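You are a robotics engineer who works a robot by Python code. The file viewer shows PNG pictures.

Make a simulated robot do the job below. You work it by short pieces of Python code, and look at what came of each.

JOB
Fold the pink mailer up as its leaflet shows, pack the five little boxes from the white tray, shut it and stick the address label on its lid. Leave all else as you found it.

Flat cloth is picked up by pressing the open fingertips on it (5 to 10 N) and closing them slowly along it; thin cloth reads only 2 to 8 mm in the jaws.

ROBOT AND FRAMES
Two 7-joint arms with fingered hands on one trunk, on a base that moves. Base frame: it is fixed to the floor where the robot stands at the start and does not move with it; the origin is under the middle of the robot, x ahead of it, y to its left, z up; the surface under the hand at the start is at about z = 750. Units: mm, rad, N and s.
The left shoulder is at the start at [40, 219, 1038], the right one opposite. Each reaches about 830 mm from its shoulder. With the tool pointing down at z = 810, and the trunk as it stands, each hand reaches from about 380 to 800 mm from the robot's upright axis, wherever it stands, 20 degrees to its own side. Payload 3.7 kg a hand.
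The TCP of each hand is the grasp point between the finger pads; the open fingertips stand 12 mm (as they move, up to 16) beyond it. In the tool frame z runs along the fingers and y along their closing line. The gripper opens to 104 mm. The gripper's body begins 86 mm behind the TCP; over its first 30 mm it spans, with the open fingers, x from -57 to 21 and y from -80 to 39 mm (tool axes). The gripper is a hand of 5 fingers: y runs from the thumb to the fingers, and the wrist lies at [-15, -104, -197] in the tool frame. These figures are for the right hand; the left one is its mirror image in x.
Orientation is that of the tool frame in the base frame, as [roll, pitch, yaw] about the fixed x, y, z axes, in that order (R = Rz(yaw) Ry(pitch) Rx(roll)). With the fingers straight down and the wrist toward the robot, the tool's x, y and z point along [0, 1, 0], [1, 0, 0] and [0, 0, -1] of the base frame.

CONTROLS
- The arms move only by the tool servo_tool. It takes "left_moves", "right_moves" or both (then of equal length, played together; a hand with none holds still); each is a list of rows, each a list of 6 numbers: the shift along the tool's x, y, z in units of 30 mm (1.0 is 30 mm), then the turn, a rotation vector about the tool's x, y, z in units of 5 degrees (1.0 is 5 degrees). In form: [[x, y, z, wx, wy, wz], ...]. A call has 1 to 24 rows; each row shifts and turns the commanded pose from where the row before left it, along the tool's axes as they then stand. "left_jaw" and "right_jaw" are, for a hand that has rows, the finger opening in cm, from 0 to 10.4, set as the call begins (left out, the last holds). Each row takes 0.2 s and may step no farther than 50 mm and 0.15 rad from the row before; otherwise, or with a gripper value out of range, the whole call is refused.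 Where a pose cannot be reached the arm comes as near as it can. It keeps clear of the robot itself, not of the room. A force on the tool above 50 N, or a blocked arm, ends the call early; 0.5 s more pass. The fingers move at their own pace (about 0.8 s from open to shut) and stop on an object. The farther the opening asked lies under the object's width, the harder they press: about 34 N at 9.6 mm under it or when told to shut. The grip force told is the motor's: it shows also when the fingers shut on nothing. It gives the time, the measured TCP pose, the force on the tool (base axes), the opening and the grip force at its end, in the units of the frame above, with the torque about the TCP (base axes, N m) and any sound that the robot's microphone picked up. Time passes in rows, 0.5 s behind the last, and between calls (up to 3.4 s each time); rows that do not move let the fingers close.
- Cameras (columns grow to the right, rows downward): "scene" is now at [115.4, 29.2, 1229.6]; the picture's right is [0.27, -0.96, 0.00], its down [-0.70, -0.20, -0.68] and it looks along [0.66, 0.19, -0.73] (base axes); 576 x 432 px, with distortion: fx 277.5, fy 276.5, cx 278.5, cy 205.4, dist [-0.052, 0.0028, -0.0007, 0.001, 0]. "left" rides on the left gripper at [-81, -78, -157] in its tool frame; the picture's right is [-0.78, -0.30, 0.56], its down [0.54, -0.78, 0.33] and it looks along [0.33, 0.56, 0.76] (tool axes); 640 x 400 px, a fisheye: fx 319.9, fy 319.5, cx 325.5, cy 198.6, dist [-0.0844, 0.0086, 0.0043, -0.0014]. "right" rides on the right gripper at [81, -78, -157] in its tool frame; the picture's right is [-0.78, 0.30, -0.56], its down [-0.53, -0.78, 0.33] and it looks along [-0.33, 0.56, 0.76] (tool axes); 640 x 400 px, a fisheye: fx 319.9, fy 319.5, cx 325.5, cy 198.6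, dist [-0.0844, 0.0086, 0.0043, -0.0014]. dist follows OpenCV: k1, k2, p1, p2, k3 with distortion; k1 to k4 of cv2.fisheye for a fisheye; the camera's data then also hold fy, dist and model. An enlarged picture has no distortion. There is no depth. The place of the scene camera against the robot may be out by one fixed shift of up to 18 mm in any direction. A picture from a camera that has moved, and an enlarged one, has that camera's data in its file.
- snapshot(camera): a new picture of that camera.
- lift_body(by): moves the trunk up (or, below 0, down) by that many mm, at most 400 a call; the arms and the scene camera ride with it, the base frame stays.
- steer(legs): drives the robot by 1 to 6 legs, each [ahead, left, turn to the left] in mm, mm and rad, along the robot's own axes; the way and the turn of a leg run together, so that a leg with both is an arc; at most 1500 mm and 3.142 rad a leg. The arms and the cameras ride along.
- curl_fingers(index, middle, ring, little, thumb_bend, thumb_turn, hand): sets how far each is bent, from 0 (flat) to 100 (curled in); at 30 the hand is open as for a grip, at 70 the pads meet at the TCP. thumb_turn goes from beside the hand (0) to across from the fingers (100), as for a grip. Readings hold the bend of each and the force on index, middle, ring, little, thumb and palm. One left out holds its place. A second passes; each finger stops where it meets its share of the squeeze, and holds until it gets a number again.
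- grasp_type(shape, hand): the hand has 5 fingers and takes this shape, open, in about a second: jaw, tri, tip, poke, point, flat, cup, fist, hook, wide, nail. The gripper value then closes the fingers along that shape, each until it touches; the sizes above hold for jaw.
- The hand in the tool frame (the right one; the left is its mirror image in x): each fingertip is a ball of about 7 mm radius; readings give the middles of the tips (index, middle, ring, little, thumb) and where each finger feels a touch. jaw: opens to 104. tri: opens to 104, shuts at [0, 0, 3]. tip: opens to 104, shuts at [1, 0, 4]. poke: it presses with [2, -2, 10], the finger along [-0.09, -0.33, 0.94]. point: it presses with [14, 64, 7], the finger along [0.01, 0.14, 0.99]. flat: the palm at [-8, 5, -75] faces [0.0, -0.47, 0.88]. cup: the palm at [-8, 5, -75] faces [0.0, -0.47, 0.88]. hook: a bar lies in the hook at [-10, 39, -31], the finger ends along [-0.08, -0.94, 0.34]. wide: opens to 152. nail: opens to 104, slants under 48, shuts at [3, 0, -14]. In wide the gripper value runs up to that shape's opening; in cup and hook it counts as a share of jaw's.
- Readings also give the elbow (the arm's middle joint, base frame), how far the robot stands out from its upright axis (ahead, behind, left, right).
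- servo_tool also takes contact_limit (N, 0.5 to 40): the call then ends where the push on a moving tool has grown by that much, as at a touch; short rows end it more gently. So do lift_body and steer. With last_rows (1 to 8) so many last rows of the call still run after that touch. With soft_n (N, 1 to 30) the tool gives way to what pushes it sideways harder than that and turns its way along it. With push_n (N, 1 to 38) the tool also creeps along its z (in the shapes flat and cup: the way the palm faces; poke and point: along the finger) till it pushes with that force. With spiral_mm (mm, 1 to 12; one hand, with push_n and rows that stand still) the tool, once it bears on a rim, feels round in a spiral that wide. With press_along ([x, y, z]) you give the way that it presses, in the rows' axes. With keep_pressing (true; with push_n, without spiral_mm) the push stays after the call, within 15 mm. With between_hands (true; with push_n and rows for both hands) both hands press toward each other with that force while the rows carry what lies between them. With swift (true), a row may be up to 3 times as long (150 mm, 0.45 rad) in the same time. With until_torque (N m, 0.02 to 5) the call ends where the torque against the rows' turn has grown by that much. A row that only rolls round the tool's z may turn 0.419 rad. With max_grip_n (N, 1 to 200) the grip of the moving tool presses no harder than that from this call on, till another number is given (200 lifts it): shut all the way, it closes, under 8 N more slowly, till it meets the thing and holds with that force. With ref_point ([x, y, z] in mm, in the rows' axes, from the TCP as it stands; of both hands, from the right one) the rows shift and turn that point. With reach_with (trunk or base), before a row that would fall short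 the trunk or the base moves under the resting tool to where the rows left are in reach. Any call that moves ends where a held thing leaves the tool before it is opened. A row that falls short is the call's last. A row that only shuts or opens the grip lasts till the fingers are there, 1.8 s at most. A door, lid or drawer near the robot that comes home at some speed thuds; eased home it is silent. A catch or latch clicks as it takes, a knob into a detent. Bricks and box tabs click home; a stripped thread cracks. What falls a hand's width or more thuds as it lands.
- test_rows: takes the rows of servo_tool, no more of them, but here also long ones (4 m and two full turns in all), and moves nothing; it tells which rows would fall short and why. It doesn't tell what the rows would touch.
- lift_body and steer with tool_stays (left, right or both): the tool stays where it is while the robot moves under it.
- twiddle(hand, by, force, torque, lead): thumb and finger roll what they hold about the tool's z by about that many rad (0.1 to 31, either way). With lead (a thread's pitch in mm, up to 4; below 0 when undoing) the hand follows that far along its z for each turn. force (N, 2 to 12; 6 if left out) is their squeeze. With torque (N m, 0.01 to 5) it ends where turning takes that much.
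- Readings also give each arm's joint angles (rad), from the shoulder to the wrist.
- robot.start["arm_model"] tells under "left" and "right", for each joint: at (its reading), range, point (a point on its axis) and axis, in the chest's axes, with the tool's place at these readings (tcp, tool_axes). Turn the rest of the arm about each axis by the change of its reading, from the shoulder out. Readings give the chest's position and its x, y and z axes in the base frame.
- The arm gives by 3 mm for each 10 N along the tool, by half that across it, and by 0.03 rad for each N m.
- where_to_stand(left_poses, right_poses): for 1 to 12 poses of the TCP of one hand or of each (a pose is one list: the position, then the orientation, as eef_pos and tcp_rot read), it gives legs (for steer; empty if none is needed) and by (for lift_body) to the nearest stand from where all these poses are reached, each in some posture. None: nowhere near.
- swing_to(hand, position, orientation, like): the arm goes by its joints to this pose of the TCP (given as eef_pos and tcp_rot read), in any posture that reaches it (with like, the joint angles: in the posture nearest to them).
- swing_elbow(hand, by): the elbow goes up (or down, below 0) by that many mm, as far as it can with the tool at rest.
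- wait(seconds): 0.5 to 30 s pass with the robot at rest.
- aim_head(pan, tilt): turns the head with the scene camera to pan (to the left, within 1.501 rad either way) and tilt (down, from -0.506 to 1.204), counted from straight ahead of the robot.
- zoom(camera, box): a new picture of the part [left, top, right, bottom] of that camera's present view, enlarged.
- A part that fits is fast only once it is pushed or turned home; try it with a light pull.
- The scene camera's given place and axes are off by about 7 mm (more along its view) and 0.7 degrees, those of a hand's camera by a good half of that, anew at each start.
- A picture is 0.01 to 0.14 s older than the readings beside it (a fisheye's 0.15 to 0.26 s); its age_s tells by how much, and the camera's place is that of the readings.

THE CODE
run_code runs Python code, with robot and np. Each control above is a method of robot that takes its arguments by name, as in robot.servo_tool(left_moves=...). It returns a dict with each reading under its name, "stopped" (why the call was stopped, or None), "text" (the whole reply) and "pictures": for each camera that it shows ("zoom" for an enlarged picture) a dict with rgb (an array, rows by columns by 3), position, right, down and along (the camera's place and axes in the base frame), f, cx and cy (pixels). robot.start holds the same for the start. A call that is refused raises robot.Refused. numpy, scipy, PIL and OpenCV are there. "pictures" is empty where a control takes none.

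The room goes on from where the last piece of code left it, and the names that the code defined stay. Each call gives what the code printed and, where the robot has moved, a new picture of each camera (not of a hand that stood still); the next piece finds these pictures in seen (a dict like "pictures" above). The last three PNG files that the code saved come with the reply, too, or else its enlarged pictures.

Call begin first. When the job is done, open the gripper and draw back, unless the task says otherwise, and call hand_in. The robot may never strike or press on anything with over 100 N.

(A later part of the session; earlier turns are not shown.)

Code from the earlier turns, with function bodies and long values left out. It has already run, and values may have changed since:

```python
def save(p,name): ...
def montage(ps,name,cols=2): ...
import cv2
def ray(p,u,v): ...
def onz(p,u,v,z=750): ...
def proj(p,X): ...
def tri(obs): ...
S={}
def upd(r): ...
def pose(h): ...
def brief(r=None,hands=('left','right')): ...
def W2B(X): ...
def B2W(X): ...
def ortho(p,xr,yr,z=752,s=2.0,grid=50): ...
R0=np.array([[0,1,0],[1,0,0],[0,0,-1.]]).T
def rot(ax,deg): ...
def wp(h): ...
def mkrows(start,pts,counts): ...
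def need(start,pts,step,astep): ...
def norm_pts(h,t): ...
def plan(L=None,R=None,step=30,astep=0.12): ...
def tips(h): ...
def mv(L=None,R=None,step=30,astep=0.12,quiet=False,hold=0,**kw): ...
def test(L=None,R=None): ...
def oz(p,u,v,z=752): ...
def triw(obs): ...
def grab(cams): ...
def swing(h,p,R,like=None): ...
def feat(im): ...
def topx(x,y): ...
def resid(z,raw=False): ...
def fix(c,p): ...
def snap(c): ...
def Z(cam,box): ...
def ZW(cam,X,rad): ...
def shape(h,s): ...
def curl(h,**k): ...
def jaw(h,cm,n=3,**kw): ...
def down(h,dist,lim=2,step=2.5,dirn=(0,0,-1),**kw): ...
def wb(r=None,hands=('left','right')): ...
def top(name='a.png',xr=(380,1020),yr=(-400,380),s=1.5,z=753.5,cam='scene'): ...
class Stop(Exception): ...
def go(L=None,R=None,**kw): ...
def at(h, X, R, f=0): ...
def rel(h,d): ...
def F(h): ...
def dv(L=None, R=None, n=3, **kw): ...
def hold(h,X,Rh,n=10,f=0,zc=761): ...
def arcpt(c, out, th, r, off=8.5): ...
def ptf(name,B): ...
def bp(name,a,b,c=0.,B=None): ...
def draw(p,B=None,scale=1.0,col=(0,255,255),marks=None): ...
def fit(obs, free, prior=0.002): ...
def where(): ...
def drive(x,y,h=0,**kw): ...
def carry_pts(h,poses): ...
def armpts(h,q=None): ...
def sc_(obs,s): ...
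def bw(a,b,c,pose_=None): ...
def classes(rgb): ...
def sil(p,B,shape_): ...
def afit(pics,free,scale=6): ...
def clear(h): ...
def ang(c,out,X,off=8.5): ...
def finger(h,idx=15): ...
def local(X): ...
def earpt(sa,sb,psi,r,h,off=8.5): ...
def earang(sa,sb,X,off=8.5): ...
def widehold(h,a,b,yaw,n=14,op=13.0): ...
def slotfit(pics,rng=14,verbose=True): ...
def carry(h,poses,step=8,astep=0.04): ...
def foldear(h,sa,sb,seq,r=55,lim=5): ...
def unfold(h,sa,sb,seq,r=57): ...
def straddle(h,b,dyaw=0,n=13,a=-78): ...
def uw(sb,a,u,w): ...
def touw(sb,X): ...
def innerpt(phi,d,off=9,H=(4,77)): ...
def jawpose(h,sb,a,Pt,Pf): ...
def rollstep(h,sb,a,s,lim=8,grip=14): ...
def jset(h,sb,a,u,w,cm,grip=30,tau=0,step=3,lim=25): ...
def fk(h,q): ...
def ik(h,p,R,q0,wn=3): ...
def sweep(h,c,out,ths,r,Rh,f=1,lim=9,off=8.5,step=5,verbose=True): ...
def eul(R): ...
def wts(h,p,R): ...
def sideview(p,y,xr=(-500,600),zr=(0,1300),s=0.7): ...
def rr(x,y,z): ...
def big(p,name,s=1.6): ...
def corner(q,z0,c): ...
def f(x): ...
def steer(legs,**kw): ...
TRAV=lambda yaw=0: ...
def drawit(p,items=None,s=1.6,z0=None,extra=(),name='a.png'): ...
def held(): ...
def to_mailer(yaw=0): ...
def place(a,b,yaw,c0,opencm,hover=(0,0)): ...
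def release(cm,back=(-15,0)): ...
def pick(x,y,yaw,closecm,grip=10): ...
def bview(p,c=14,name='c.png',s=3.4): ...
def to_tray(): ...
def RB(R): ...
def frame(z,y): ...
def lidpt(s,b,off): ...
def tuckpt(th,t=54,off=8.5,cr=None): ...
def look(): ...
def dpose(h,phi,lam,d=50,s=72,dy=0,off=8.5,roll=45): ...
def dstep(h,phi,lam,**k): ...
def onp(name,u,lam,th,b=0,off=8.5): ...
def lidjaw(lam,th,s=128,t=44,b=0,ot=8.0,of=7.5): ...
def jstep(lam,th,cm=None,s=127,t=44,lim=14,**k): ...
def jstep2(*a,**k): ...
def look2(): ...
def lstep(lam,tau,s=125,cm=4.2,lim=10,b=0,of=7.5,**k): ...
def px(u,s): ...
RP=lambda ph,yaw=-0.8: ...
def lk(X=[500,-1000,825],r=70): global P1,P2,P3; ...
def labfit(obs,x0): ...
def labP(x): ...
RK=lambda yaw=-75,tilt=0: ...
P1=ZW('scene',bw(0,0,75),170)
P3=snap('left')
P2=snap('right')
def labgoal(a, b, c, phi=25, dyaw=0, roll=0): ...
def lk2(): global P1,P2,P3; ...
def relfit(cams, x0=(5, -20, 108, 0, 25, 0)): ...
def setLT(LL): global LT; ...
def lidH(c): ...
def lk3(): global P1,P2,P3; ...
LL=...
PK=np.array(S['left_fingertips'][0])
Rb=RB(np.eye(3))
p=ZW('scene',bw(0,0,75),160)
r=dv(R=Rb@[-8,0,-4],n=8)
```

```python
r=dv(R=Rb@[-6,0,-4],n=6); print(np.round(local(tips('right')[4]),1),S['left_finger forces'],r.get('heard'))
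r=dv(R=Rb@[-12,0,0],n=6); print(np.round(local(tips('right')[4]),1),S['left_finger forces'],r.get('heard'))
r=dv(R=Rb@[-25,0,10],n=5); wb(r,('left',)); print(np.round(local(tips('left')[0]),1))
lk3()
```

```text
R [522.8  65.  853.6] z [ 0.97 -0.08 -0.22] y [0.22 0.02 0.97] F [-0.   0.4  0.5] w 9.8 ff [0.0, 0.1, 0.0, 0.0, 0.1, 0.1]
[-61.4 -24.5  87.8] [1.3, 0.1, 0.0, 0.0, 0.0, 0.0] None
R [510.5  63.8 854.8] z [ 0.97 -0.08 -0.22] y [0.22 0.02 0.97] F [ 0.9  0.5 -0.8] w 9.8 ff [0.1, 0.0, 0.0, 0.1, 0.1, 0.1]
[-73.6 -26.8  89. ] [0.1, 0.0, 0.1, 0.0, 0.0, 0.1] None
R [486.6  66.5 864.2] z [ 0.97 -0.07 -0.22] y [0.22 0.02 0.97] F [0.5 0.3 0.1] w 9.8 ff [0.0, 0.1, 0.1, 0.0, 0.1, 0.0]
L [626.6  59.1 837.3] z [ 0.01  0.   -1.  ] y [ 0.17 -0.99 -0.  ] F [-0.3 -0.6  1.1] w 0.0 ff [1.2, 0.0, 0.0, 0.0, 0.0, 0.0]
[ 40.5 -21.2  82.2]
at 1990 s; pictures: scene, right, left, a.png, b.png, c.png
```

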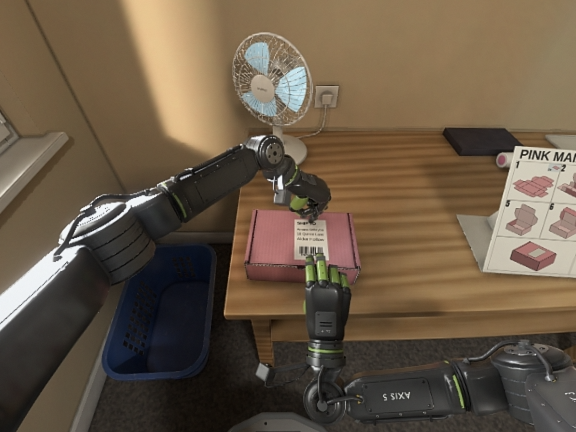

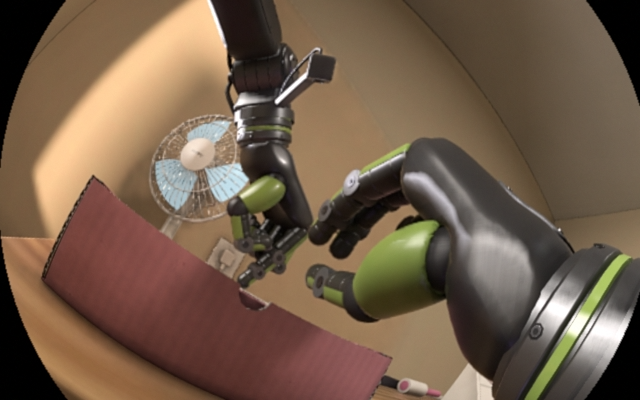

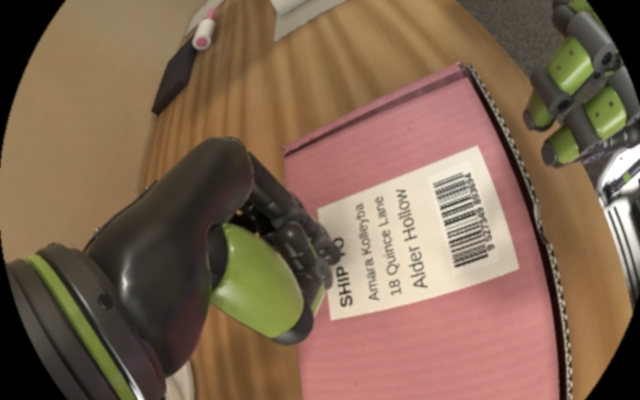

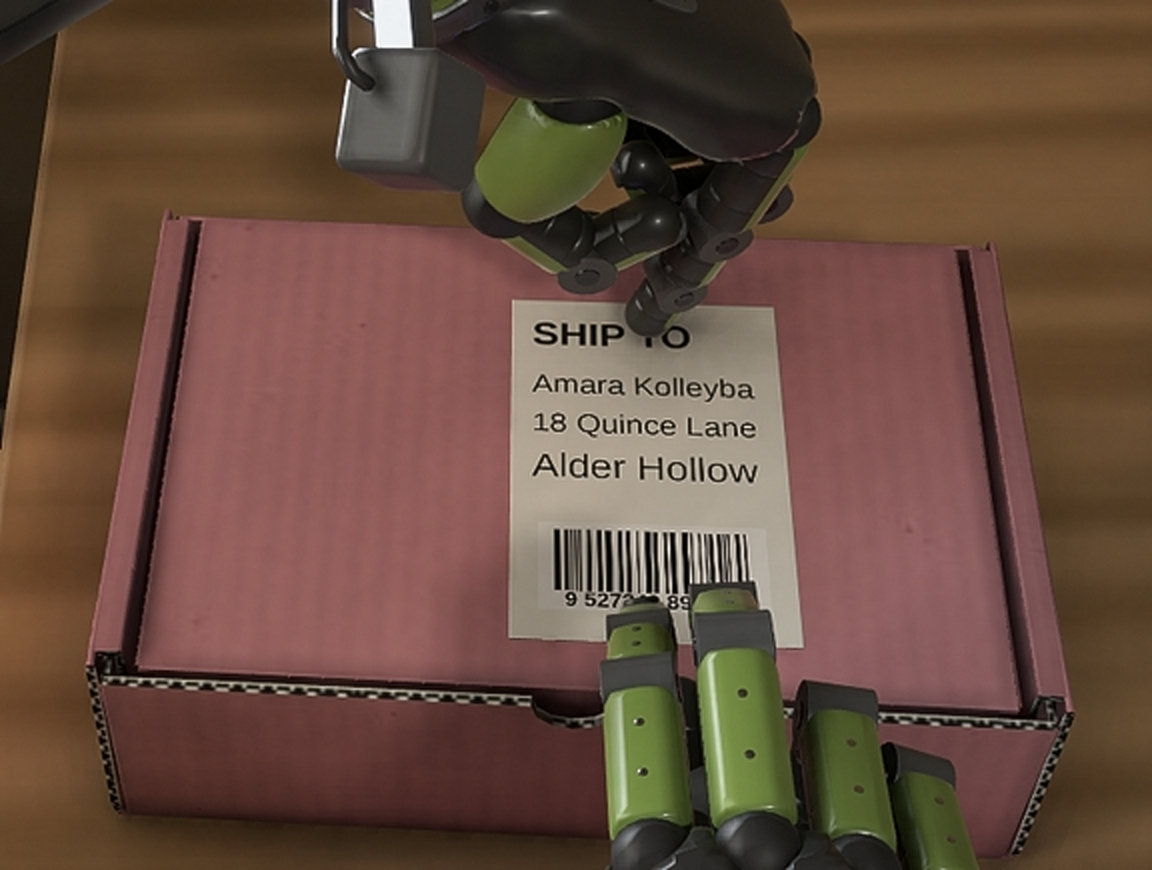

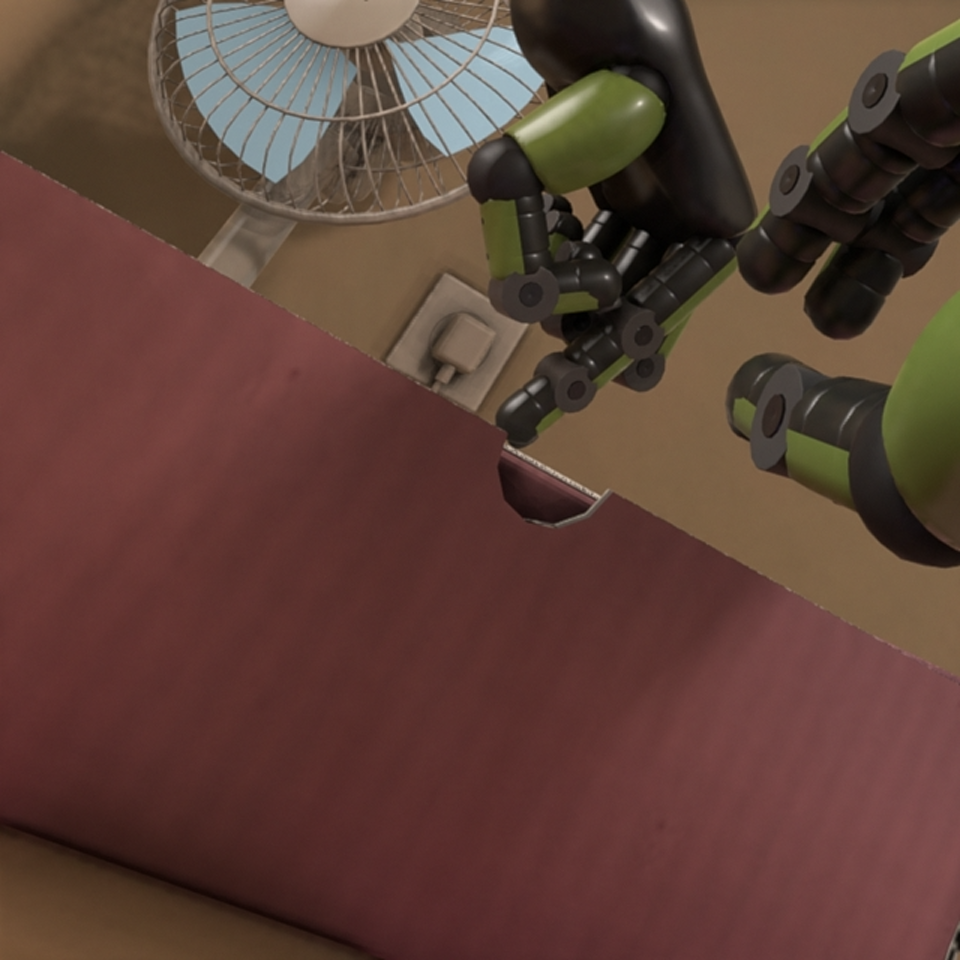

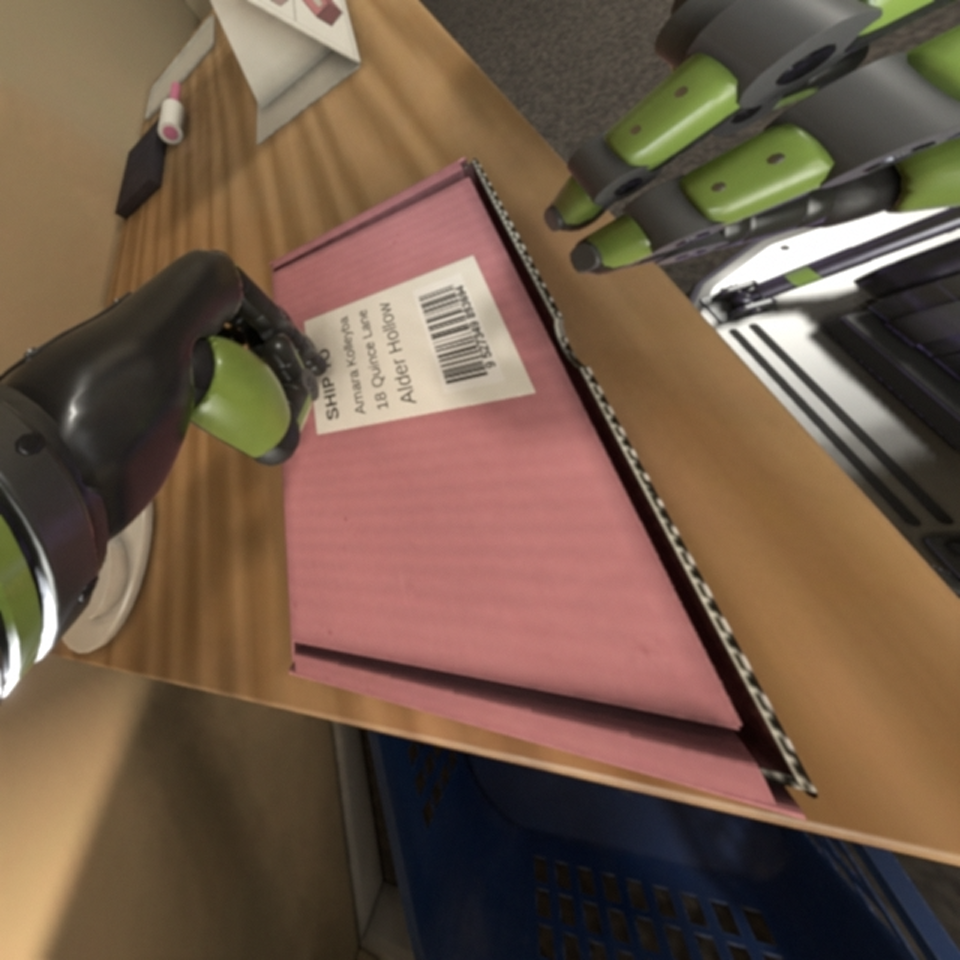

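```python
Hs=lidH([[202,222],[955,250],[1020,711],[137,667]])
print(cv2.perspectiveTransform(np.float32([[[512,300],[774,307],[804,648],[509,638]]]),Hs)[0])
go(R=(np.array([450,-60,900.]),RP(25,0)),step=15,astep=0.06)
A=ZW('scene',bw(0,0,75),160)
r=dv(L=Rb@np.array([4.5,0,0]),n=8,push_n=1.5,press_along=[0,0,1]); print(np.round(local(tips('left')[0]),1),r.get('heard'))
P1=ZW('scene',bw(0,0,75),160); big(A,'a.png',2); big(P1,'b.png',2)
```

```text
[[ 53.103  18.196]
 [ 54.346 -57.937]
 [-61.895 -59.438]
 [-63.202  16.652]]
L [631.4  58.  838.8] z [ 0.01  0.   -1.  ] y [ 0.17 -0.99 -0.  ] F [-1.   0.9  1.9] w 0.0 ff [3.1, 0.1, 0.0, 0.0, 0.1, 0.0]
[ 45.9 -24.   82.2] None
at 1996 s; pictures: scene, right, left, a.png, b.png
```

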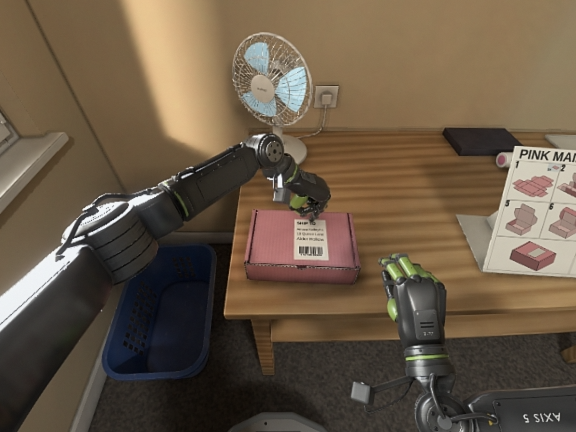

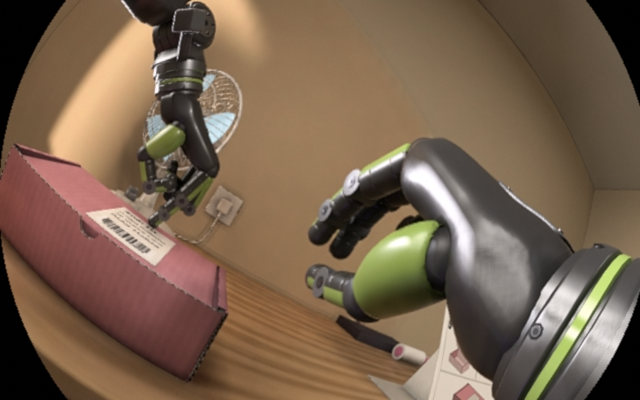

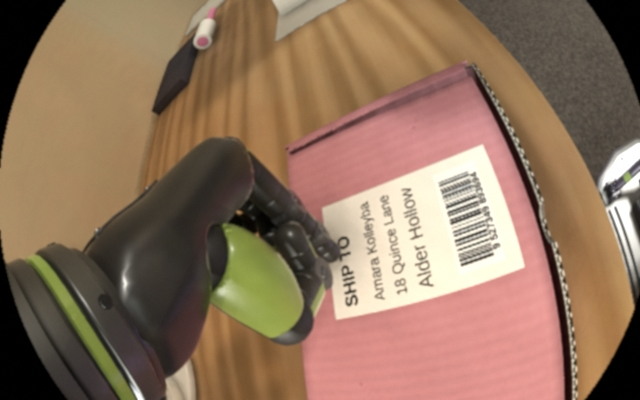

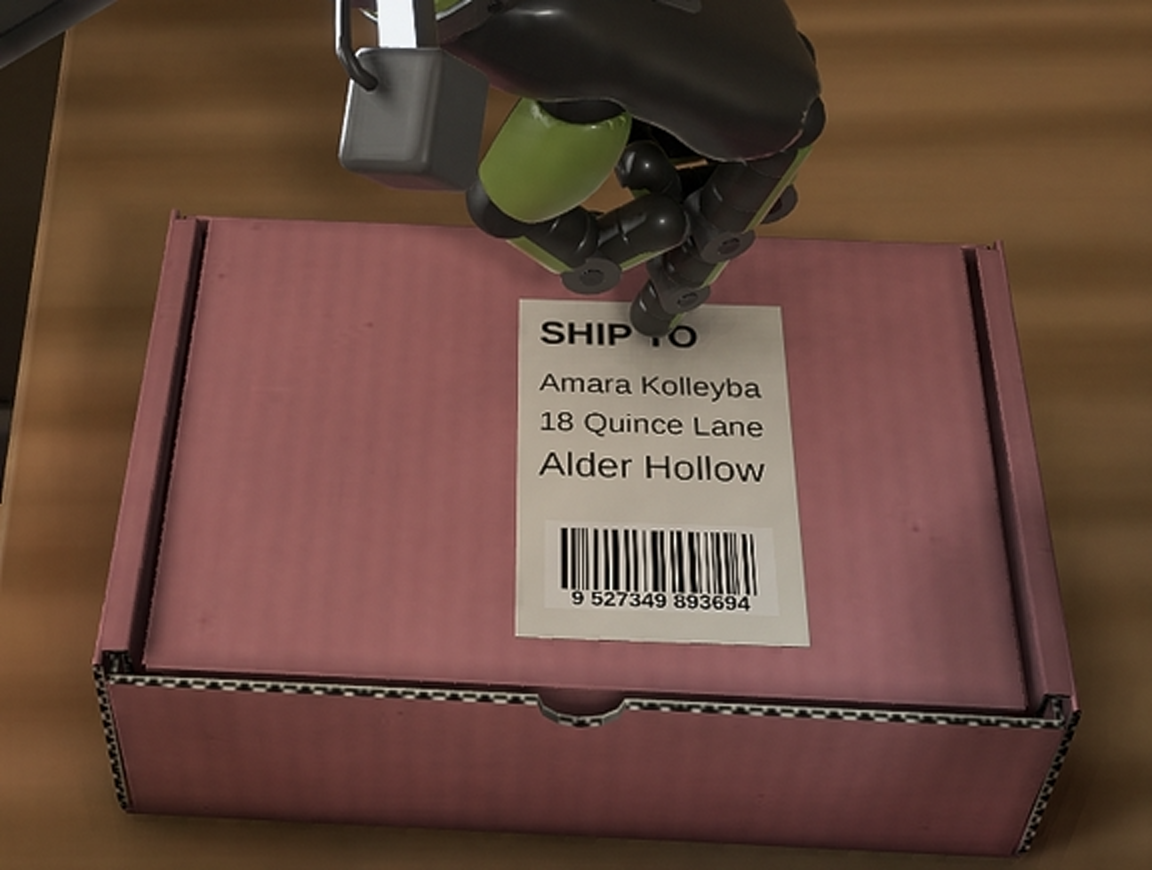

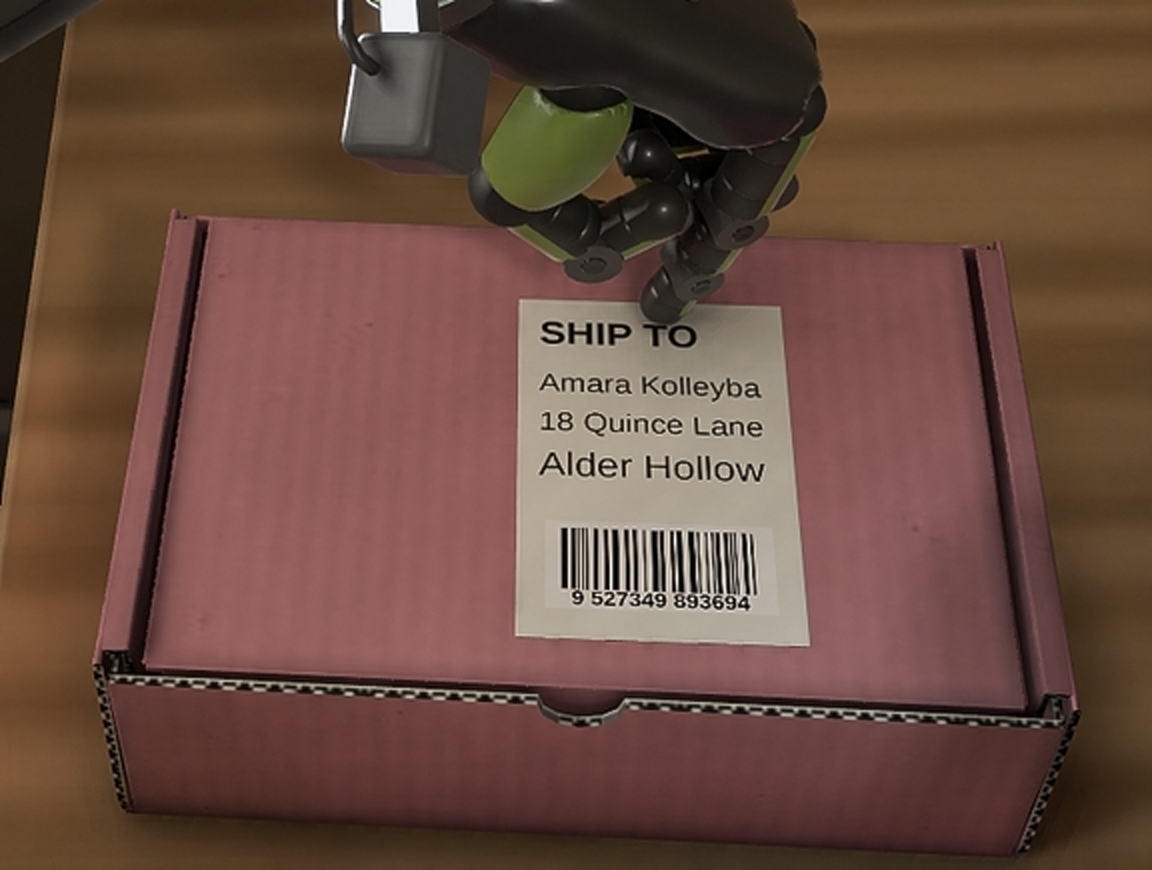

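```python
dv(L=[0,0,10],n=3)
def press(a,b,f):
    PK=np.array([-3,-1.,3])
    go(L=at('left',bw(a,b,92),RK(-75),PK),step=15)
    go(L=at('left',bw(a,b,85),RK(-75),PK),step=4,hold=1)
    r=upd(robot.servo_tool(left_moves=[[0]*6]*10,push_n=f,press_along=[0,0,1]))
    print(a,b,np.round(local(tips('left')[0]),1),np.round(F('left'),1),S['left_finger forces'],r.get('heard'),r['stopped'])
    p,R=wp('left'); go(L=(np.array([p[0],p[1],752.5+95]),R),step=6)
press(-4,-20,8)
P1=ZW('scene',bw(0,0,75),160); big(P1,'a.png',2)
```

```text
L [633.2  61.6 847.5] z [ 0.01  0.   -1.  ] y [ 0.17 -0.99 -0.  ] F [0.  0.3 0.5] w 0.0 ff [0.0, 0.0, 0.0, 0.1, 0.0, 0.0]
-4 -20 [ -5.  -20.1  81. ] [-1.8  1.7  6.7] [7.2, 0.0, 0.1, 0.1, 0.1, 0.1] None None
at 2003 s; pictures: scene, left, a.png
```

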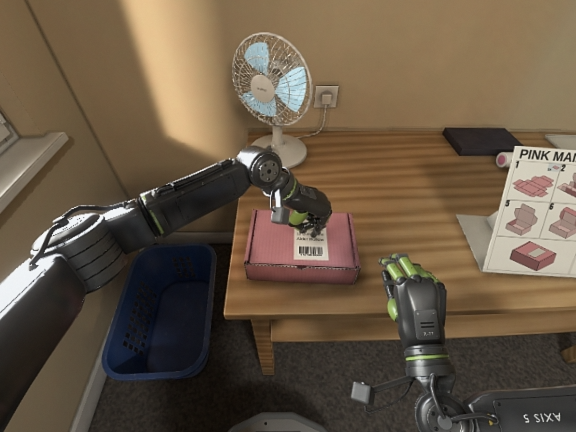

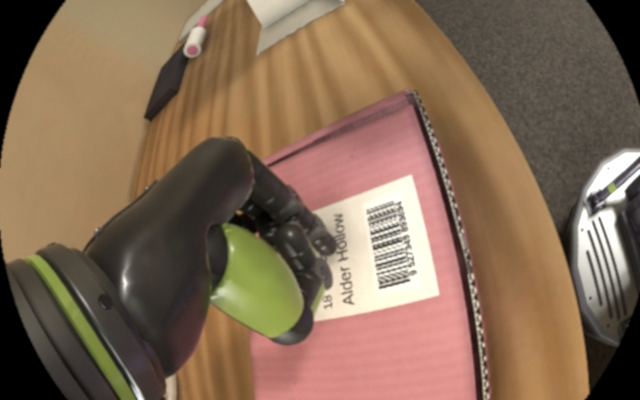

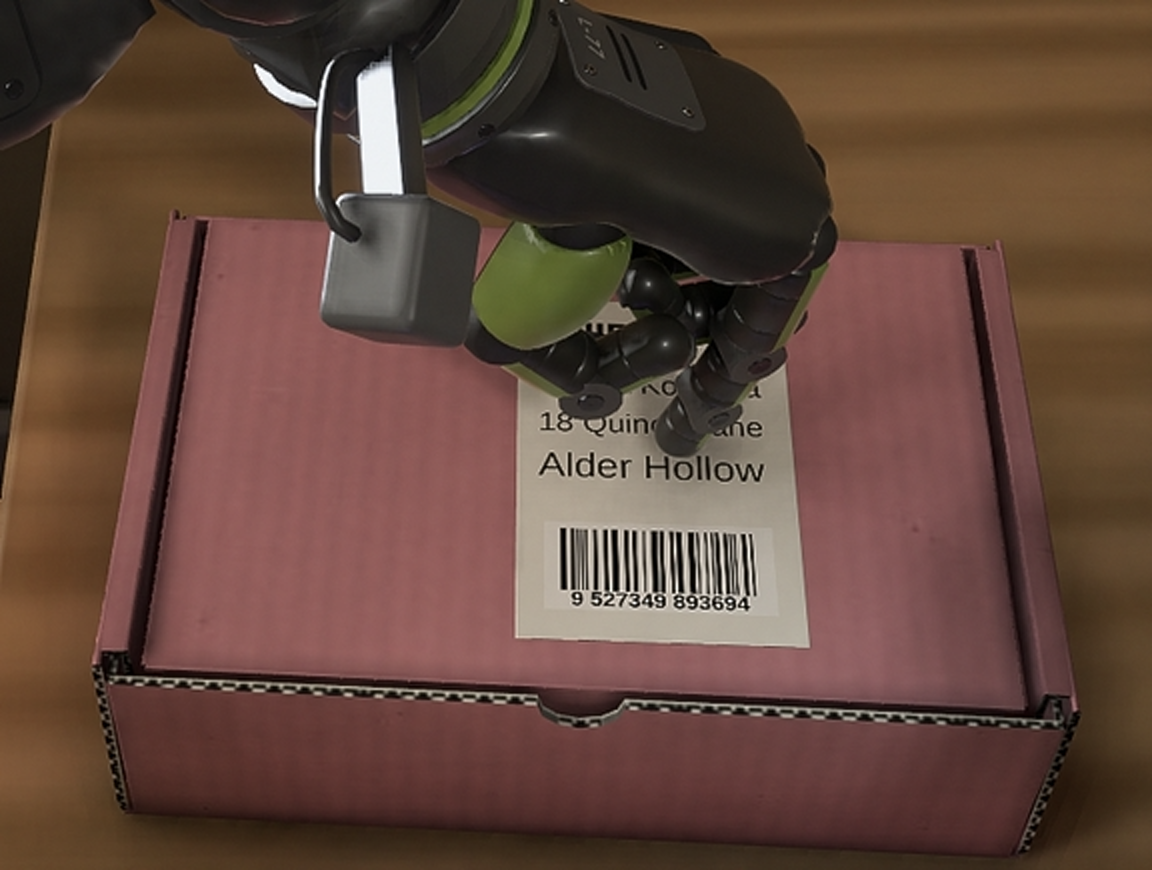

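```python
go(R=(np.array([430,-110,910.]),RP(35,0)),step=15,astep=0.08)
for a,b,f in [(42,7,8),(42,-20,8),(42,-46,8),(-4,-46,8),(-50,-46,7),(-50,-20,7),(-50,7,7),(-4,7,8),(19,-20,9),(-27,-20,8),(-4,-20,12)]:
    press(a,b,f)
go(L=(bw(55,80,150),RK(-75)),step=20)
lk3()
```

```text
42 7 [44.1  5.2 81.7] [-0.6  0.7  7.8] [7.9, 0.0, 0.1, 0.0, 0.0, 0.0] None None
42 -20 [ 40.  -17.5  83.3] [ 0.4 -1.5  3.8] [3.9, 0.0, 0.0, 0.1, 0.0, 0.1] None None
42 -46 [ 43.6 -47.4  82.1] [-0.9  1.4  7.3] [7.2, 0.0, 0.0, 0.0, 0.0, 0.0] None None
-4 -46 [ -2.  -44.7  80.9] [ 0.6  0.2 10.1] [9.9, 0.0, 0.1, 0.0, 0.0, 0.0] None None
-50 -46 [-48.3 -45.7  79.9] [-0.5 -0.8  7. ] [6.6, 0.1, 0.0, 0.0, 0.1, 0.0] None None
-50 -20 [-49.5 -21.5  79.4] [-0.2  1.1  8.1] [8.3, 0.0, 0.1, 0.0, 0.0, 0.0] None None
-50 7 [-47.6   6.3  77.5] [-0.4  0.5  6.9] [6.3, 0.0, 0.1, 0.1, 0.0, 0.0] None None
-4 7 [-3.3  7.  81. ] [-0.3 -1.2  7.7] [7.4, 0.0, 0.0, 0.0, 0.0, 0.0] None None
19 -20 [ 19.9 -21.6  82.2] [-1.3  0.7  9.6] [10.6, 0.0, 0.0, 0.0, 0.0, 0.0] None None
-27 -20 [-26.7 -21.2  80.2] [0.5 0.5 6.8] [6.8, 0.0, 0.1, 0.0, 0.1, 0.1] None None
-4 -20 [ -3.  -21.6  82.2] [ 0.7  1.7 13.3] [12.7, 0.1, 0.1, 0.1, 0.0, 0.1] None None
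at 2063 s; pictures: scene, right, left, a.png, b.png, c.png
```

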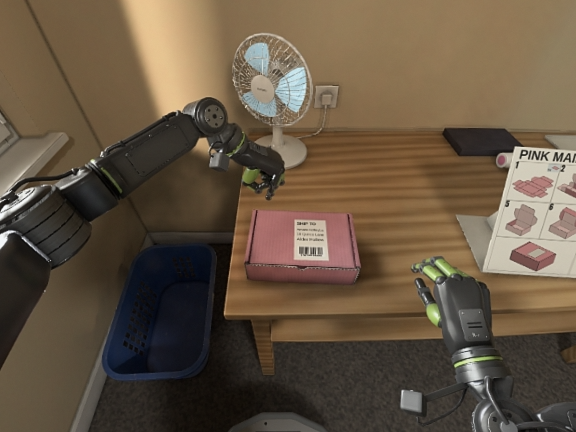

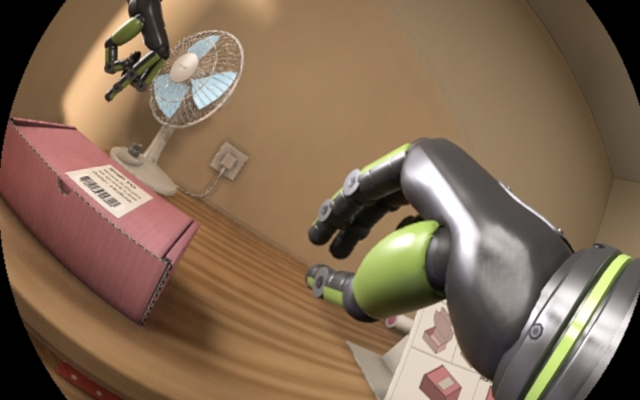

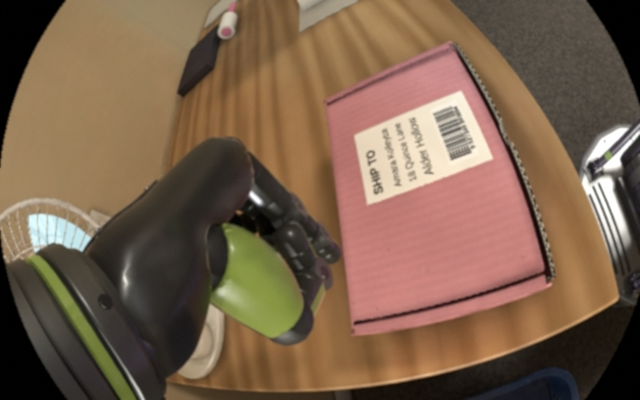

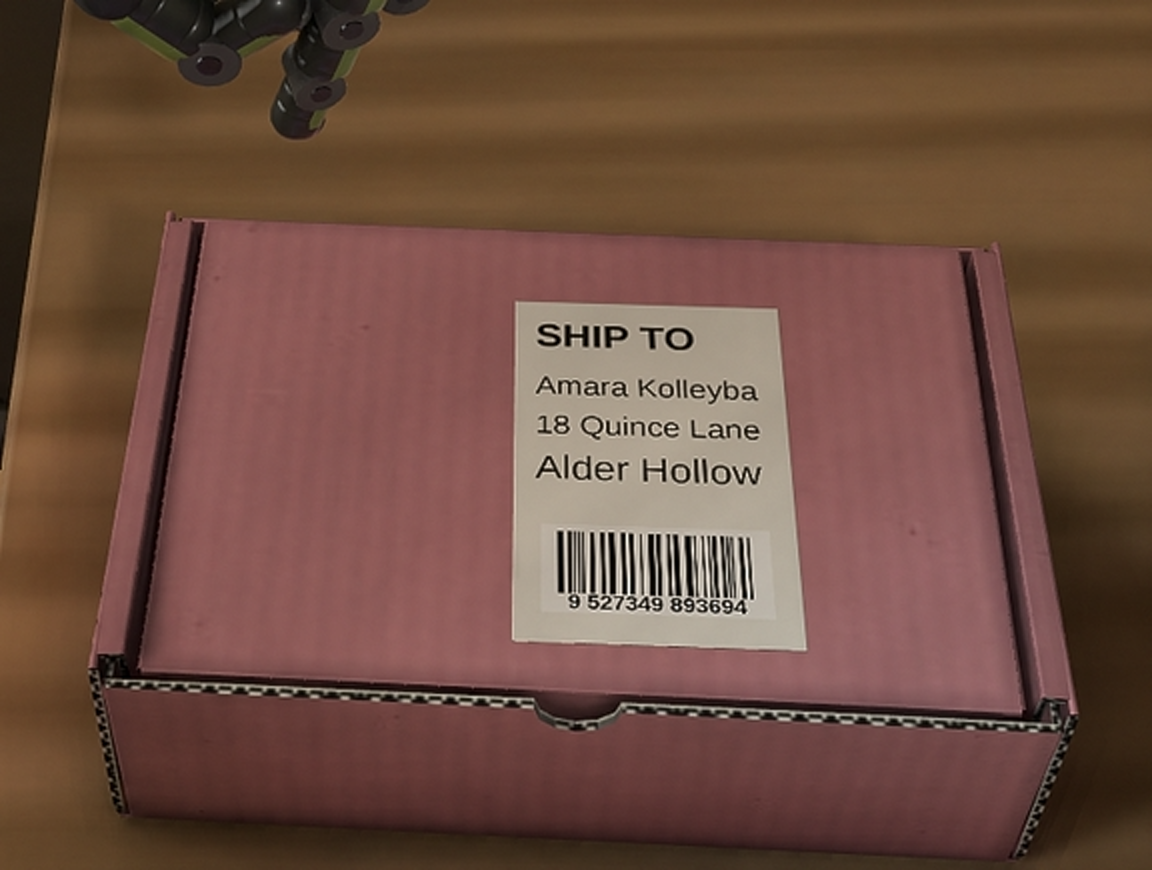

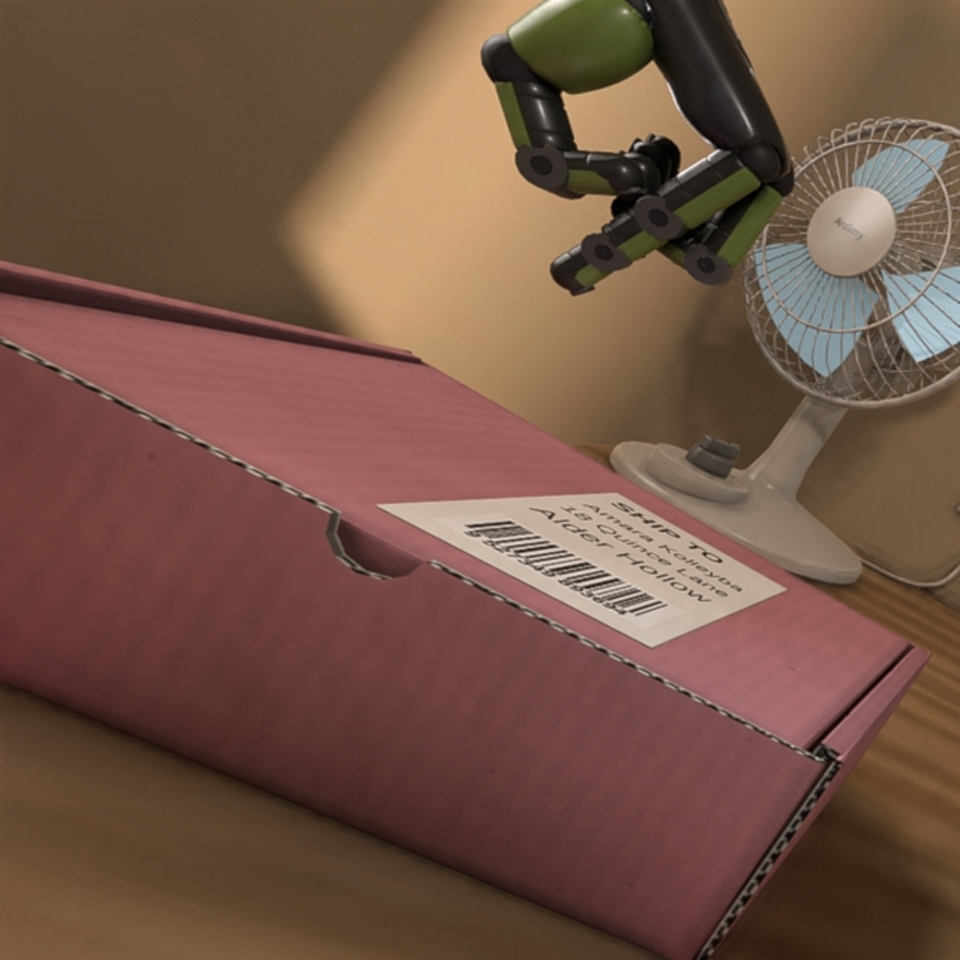

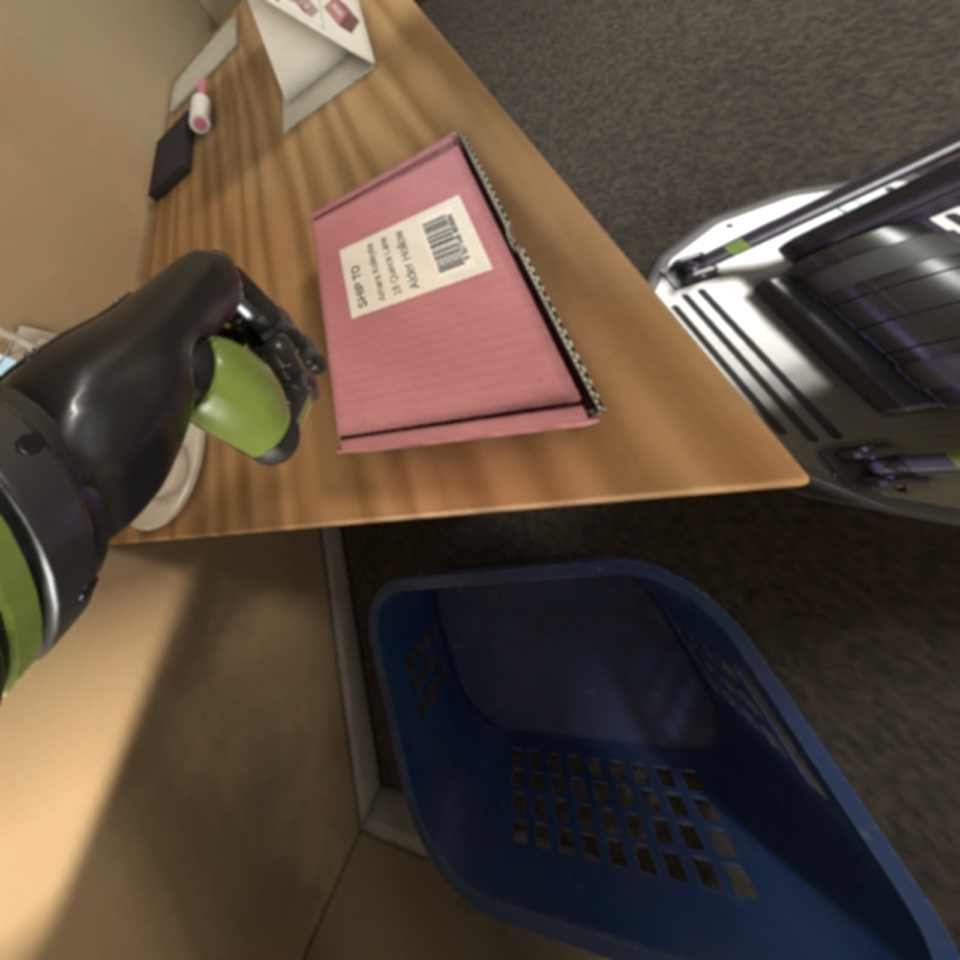

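```python
pz=Z('right',[30,320,150,400]); big(pz,'c.png',1.0)
go(L=(np.array([560,300,950.]),RK(-40)),step=25,astep=0.1)
drive(-60,100,0)
go(L=(rr(400,280,930),R0),R=(rr(400,-280,930),R0),step=25,astep=0.1)
shape('left','jaw'); shape('right','jaw')
upd(robot.servo_tool(left_moves=[[0]*6]*4,right_moves=[[0]*6]*4,left_jaw=10.4,right_jaw=10.4,max_grip_n=200)); wb()
print(S['stands out'])
big(robot.start['pictures']['scene'],'a.png',1.8); big(snap('scene'),'b.png',1.8)
```

```text
robot [-57.362 100.808  -0.009] [563.0, 350.0, 528.0, 590.0]
  > right hand out of reach, approached as far as the arm can: row 2 (row 2: joint 4 at its end (1 is at the shoulder); short by 3.0 mm and 0.07 rad)
L [423.7 274.1 946.1] z [-0. -0. -1.] y [ 0.81 -0.59 -0.  ] F [-0.4  0.8  0.1] w 0.0 ff [0.0, 0.0, 0.0, 0.1, 0.0, 0.1]
R [ 313.9 -162.6  912. ] z [ 0.74 -0.   -0.67] y [ 0.67 -0.    0.74] F [-0.4 -0.7  0.2] w 10.9 ff [0.1, 0.0, 0.0, 0.0, 0.0, 0.0]
Traceback (most recent call last):
  File "code216", line 4, in <module>
    go(L=(rr(400,280,930),R0),R=(rr(400,-280,930),R0),step=25,astep=0.1)
    ~~^^^^^^^^^^^^^^^^^^^^^^^^^^^^^^^^^^^^^^^^^^^^^^^^^^^^^^^^^^^^^^^^^^
  File "code23", line 10, in go
    wb(r); raise Stop('reach')
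           ^^^^^^^^^^^^^^^^^^^
Stop: reach
at 2068 s; pictures: scene, right, left, c.png
```

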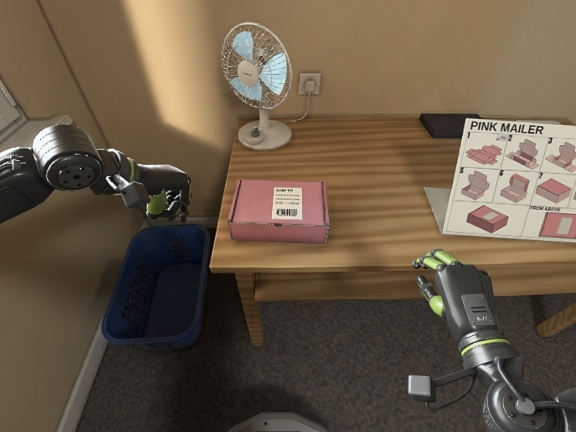

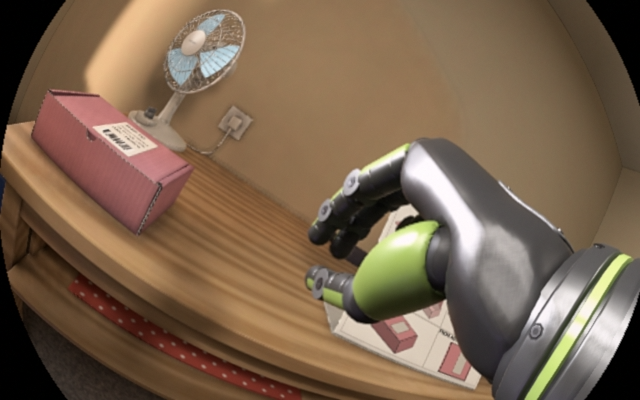

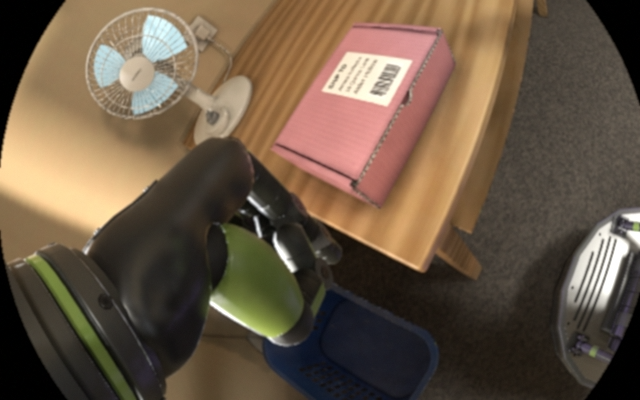

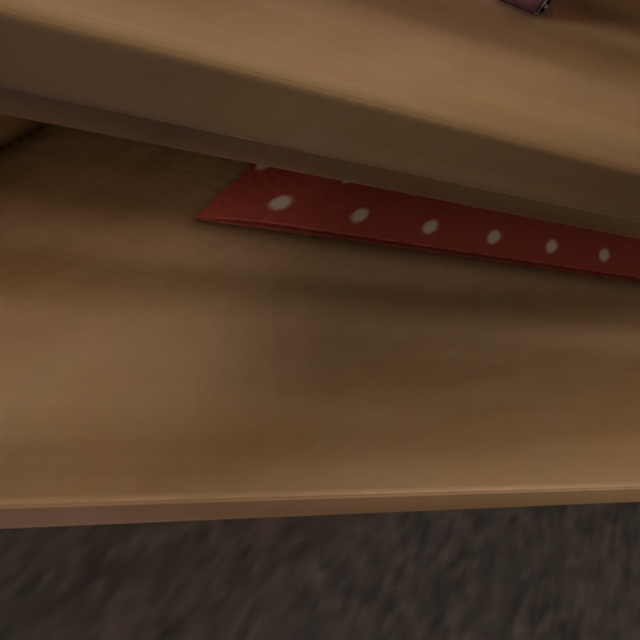

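```python
go(R=(rr(430,-330,880),RP(55,0)),step=20,astep=0.08)
go(L=(rr(410,280,920),R0),step=25,astep=0.1)
shape('left','jaw'); shape('right','jaw')
upd(robot.servo_tool(left_moves=[[0]*6]*4,right_moves=[[0]*6]*4,left_jaw=10.4,right_jaw=10.4,max_grip_n=200)); wb()
print(S['stands out'],clear('left'),clear('right'))
upd(robot.wait(seconds=10))
big(robot.start['pictures']['scene'],'a.png',1.8); big(snap('scene'),'b.png',1.8); big(ZW('scene',bw(0,0,50),170),'c.png',1.8)
```

```text
L [355.7 378.5 920.2] z [ 0. -0. -1.] y [1. 0. 0.] F [ 0.1 -0.2  0.3] w 103.0 ff [0.1, 0.0, 0.1, 0.0, 0.0, 0.0]
R [ 368.7 -233.8  880.4] z [ 0.58  0.   -0.82] y [ 0.82 -0.    0.58] F [-0.6 -0.3 -0.3] w 101.1 ff [0.0, 0.1, 0.0, 0.0, 0.1, 0.0]
[491.0, 350.0, 592.0, 602.0] {'leaf': 719, 'fan': 495, 'sill': 151, 'elbow': [68.0, 623.0, 1127.0]} {'leaf': 222, 'fan': 596, 'sill': 894, 'elbow': [1.0, -436.0, 1132.0]}
at 2085 s; pictures: scene, right, left, a.png, b.png, c.png
```

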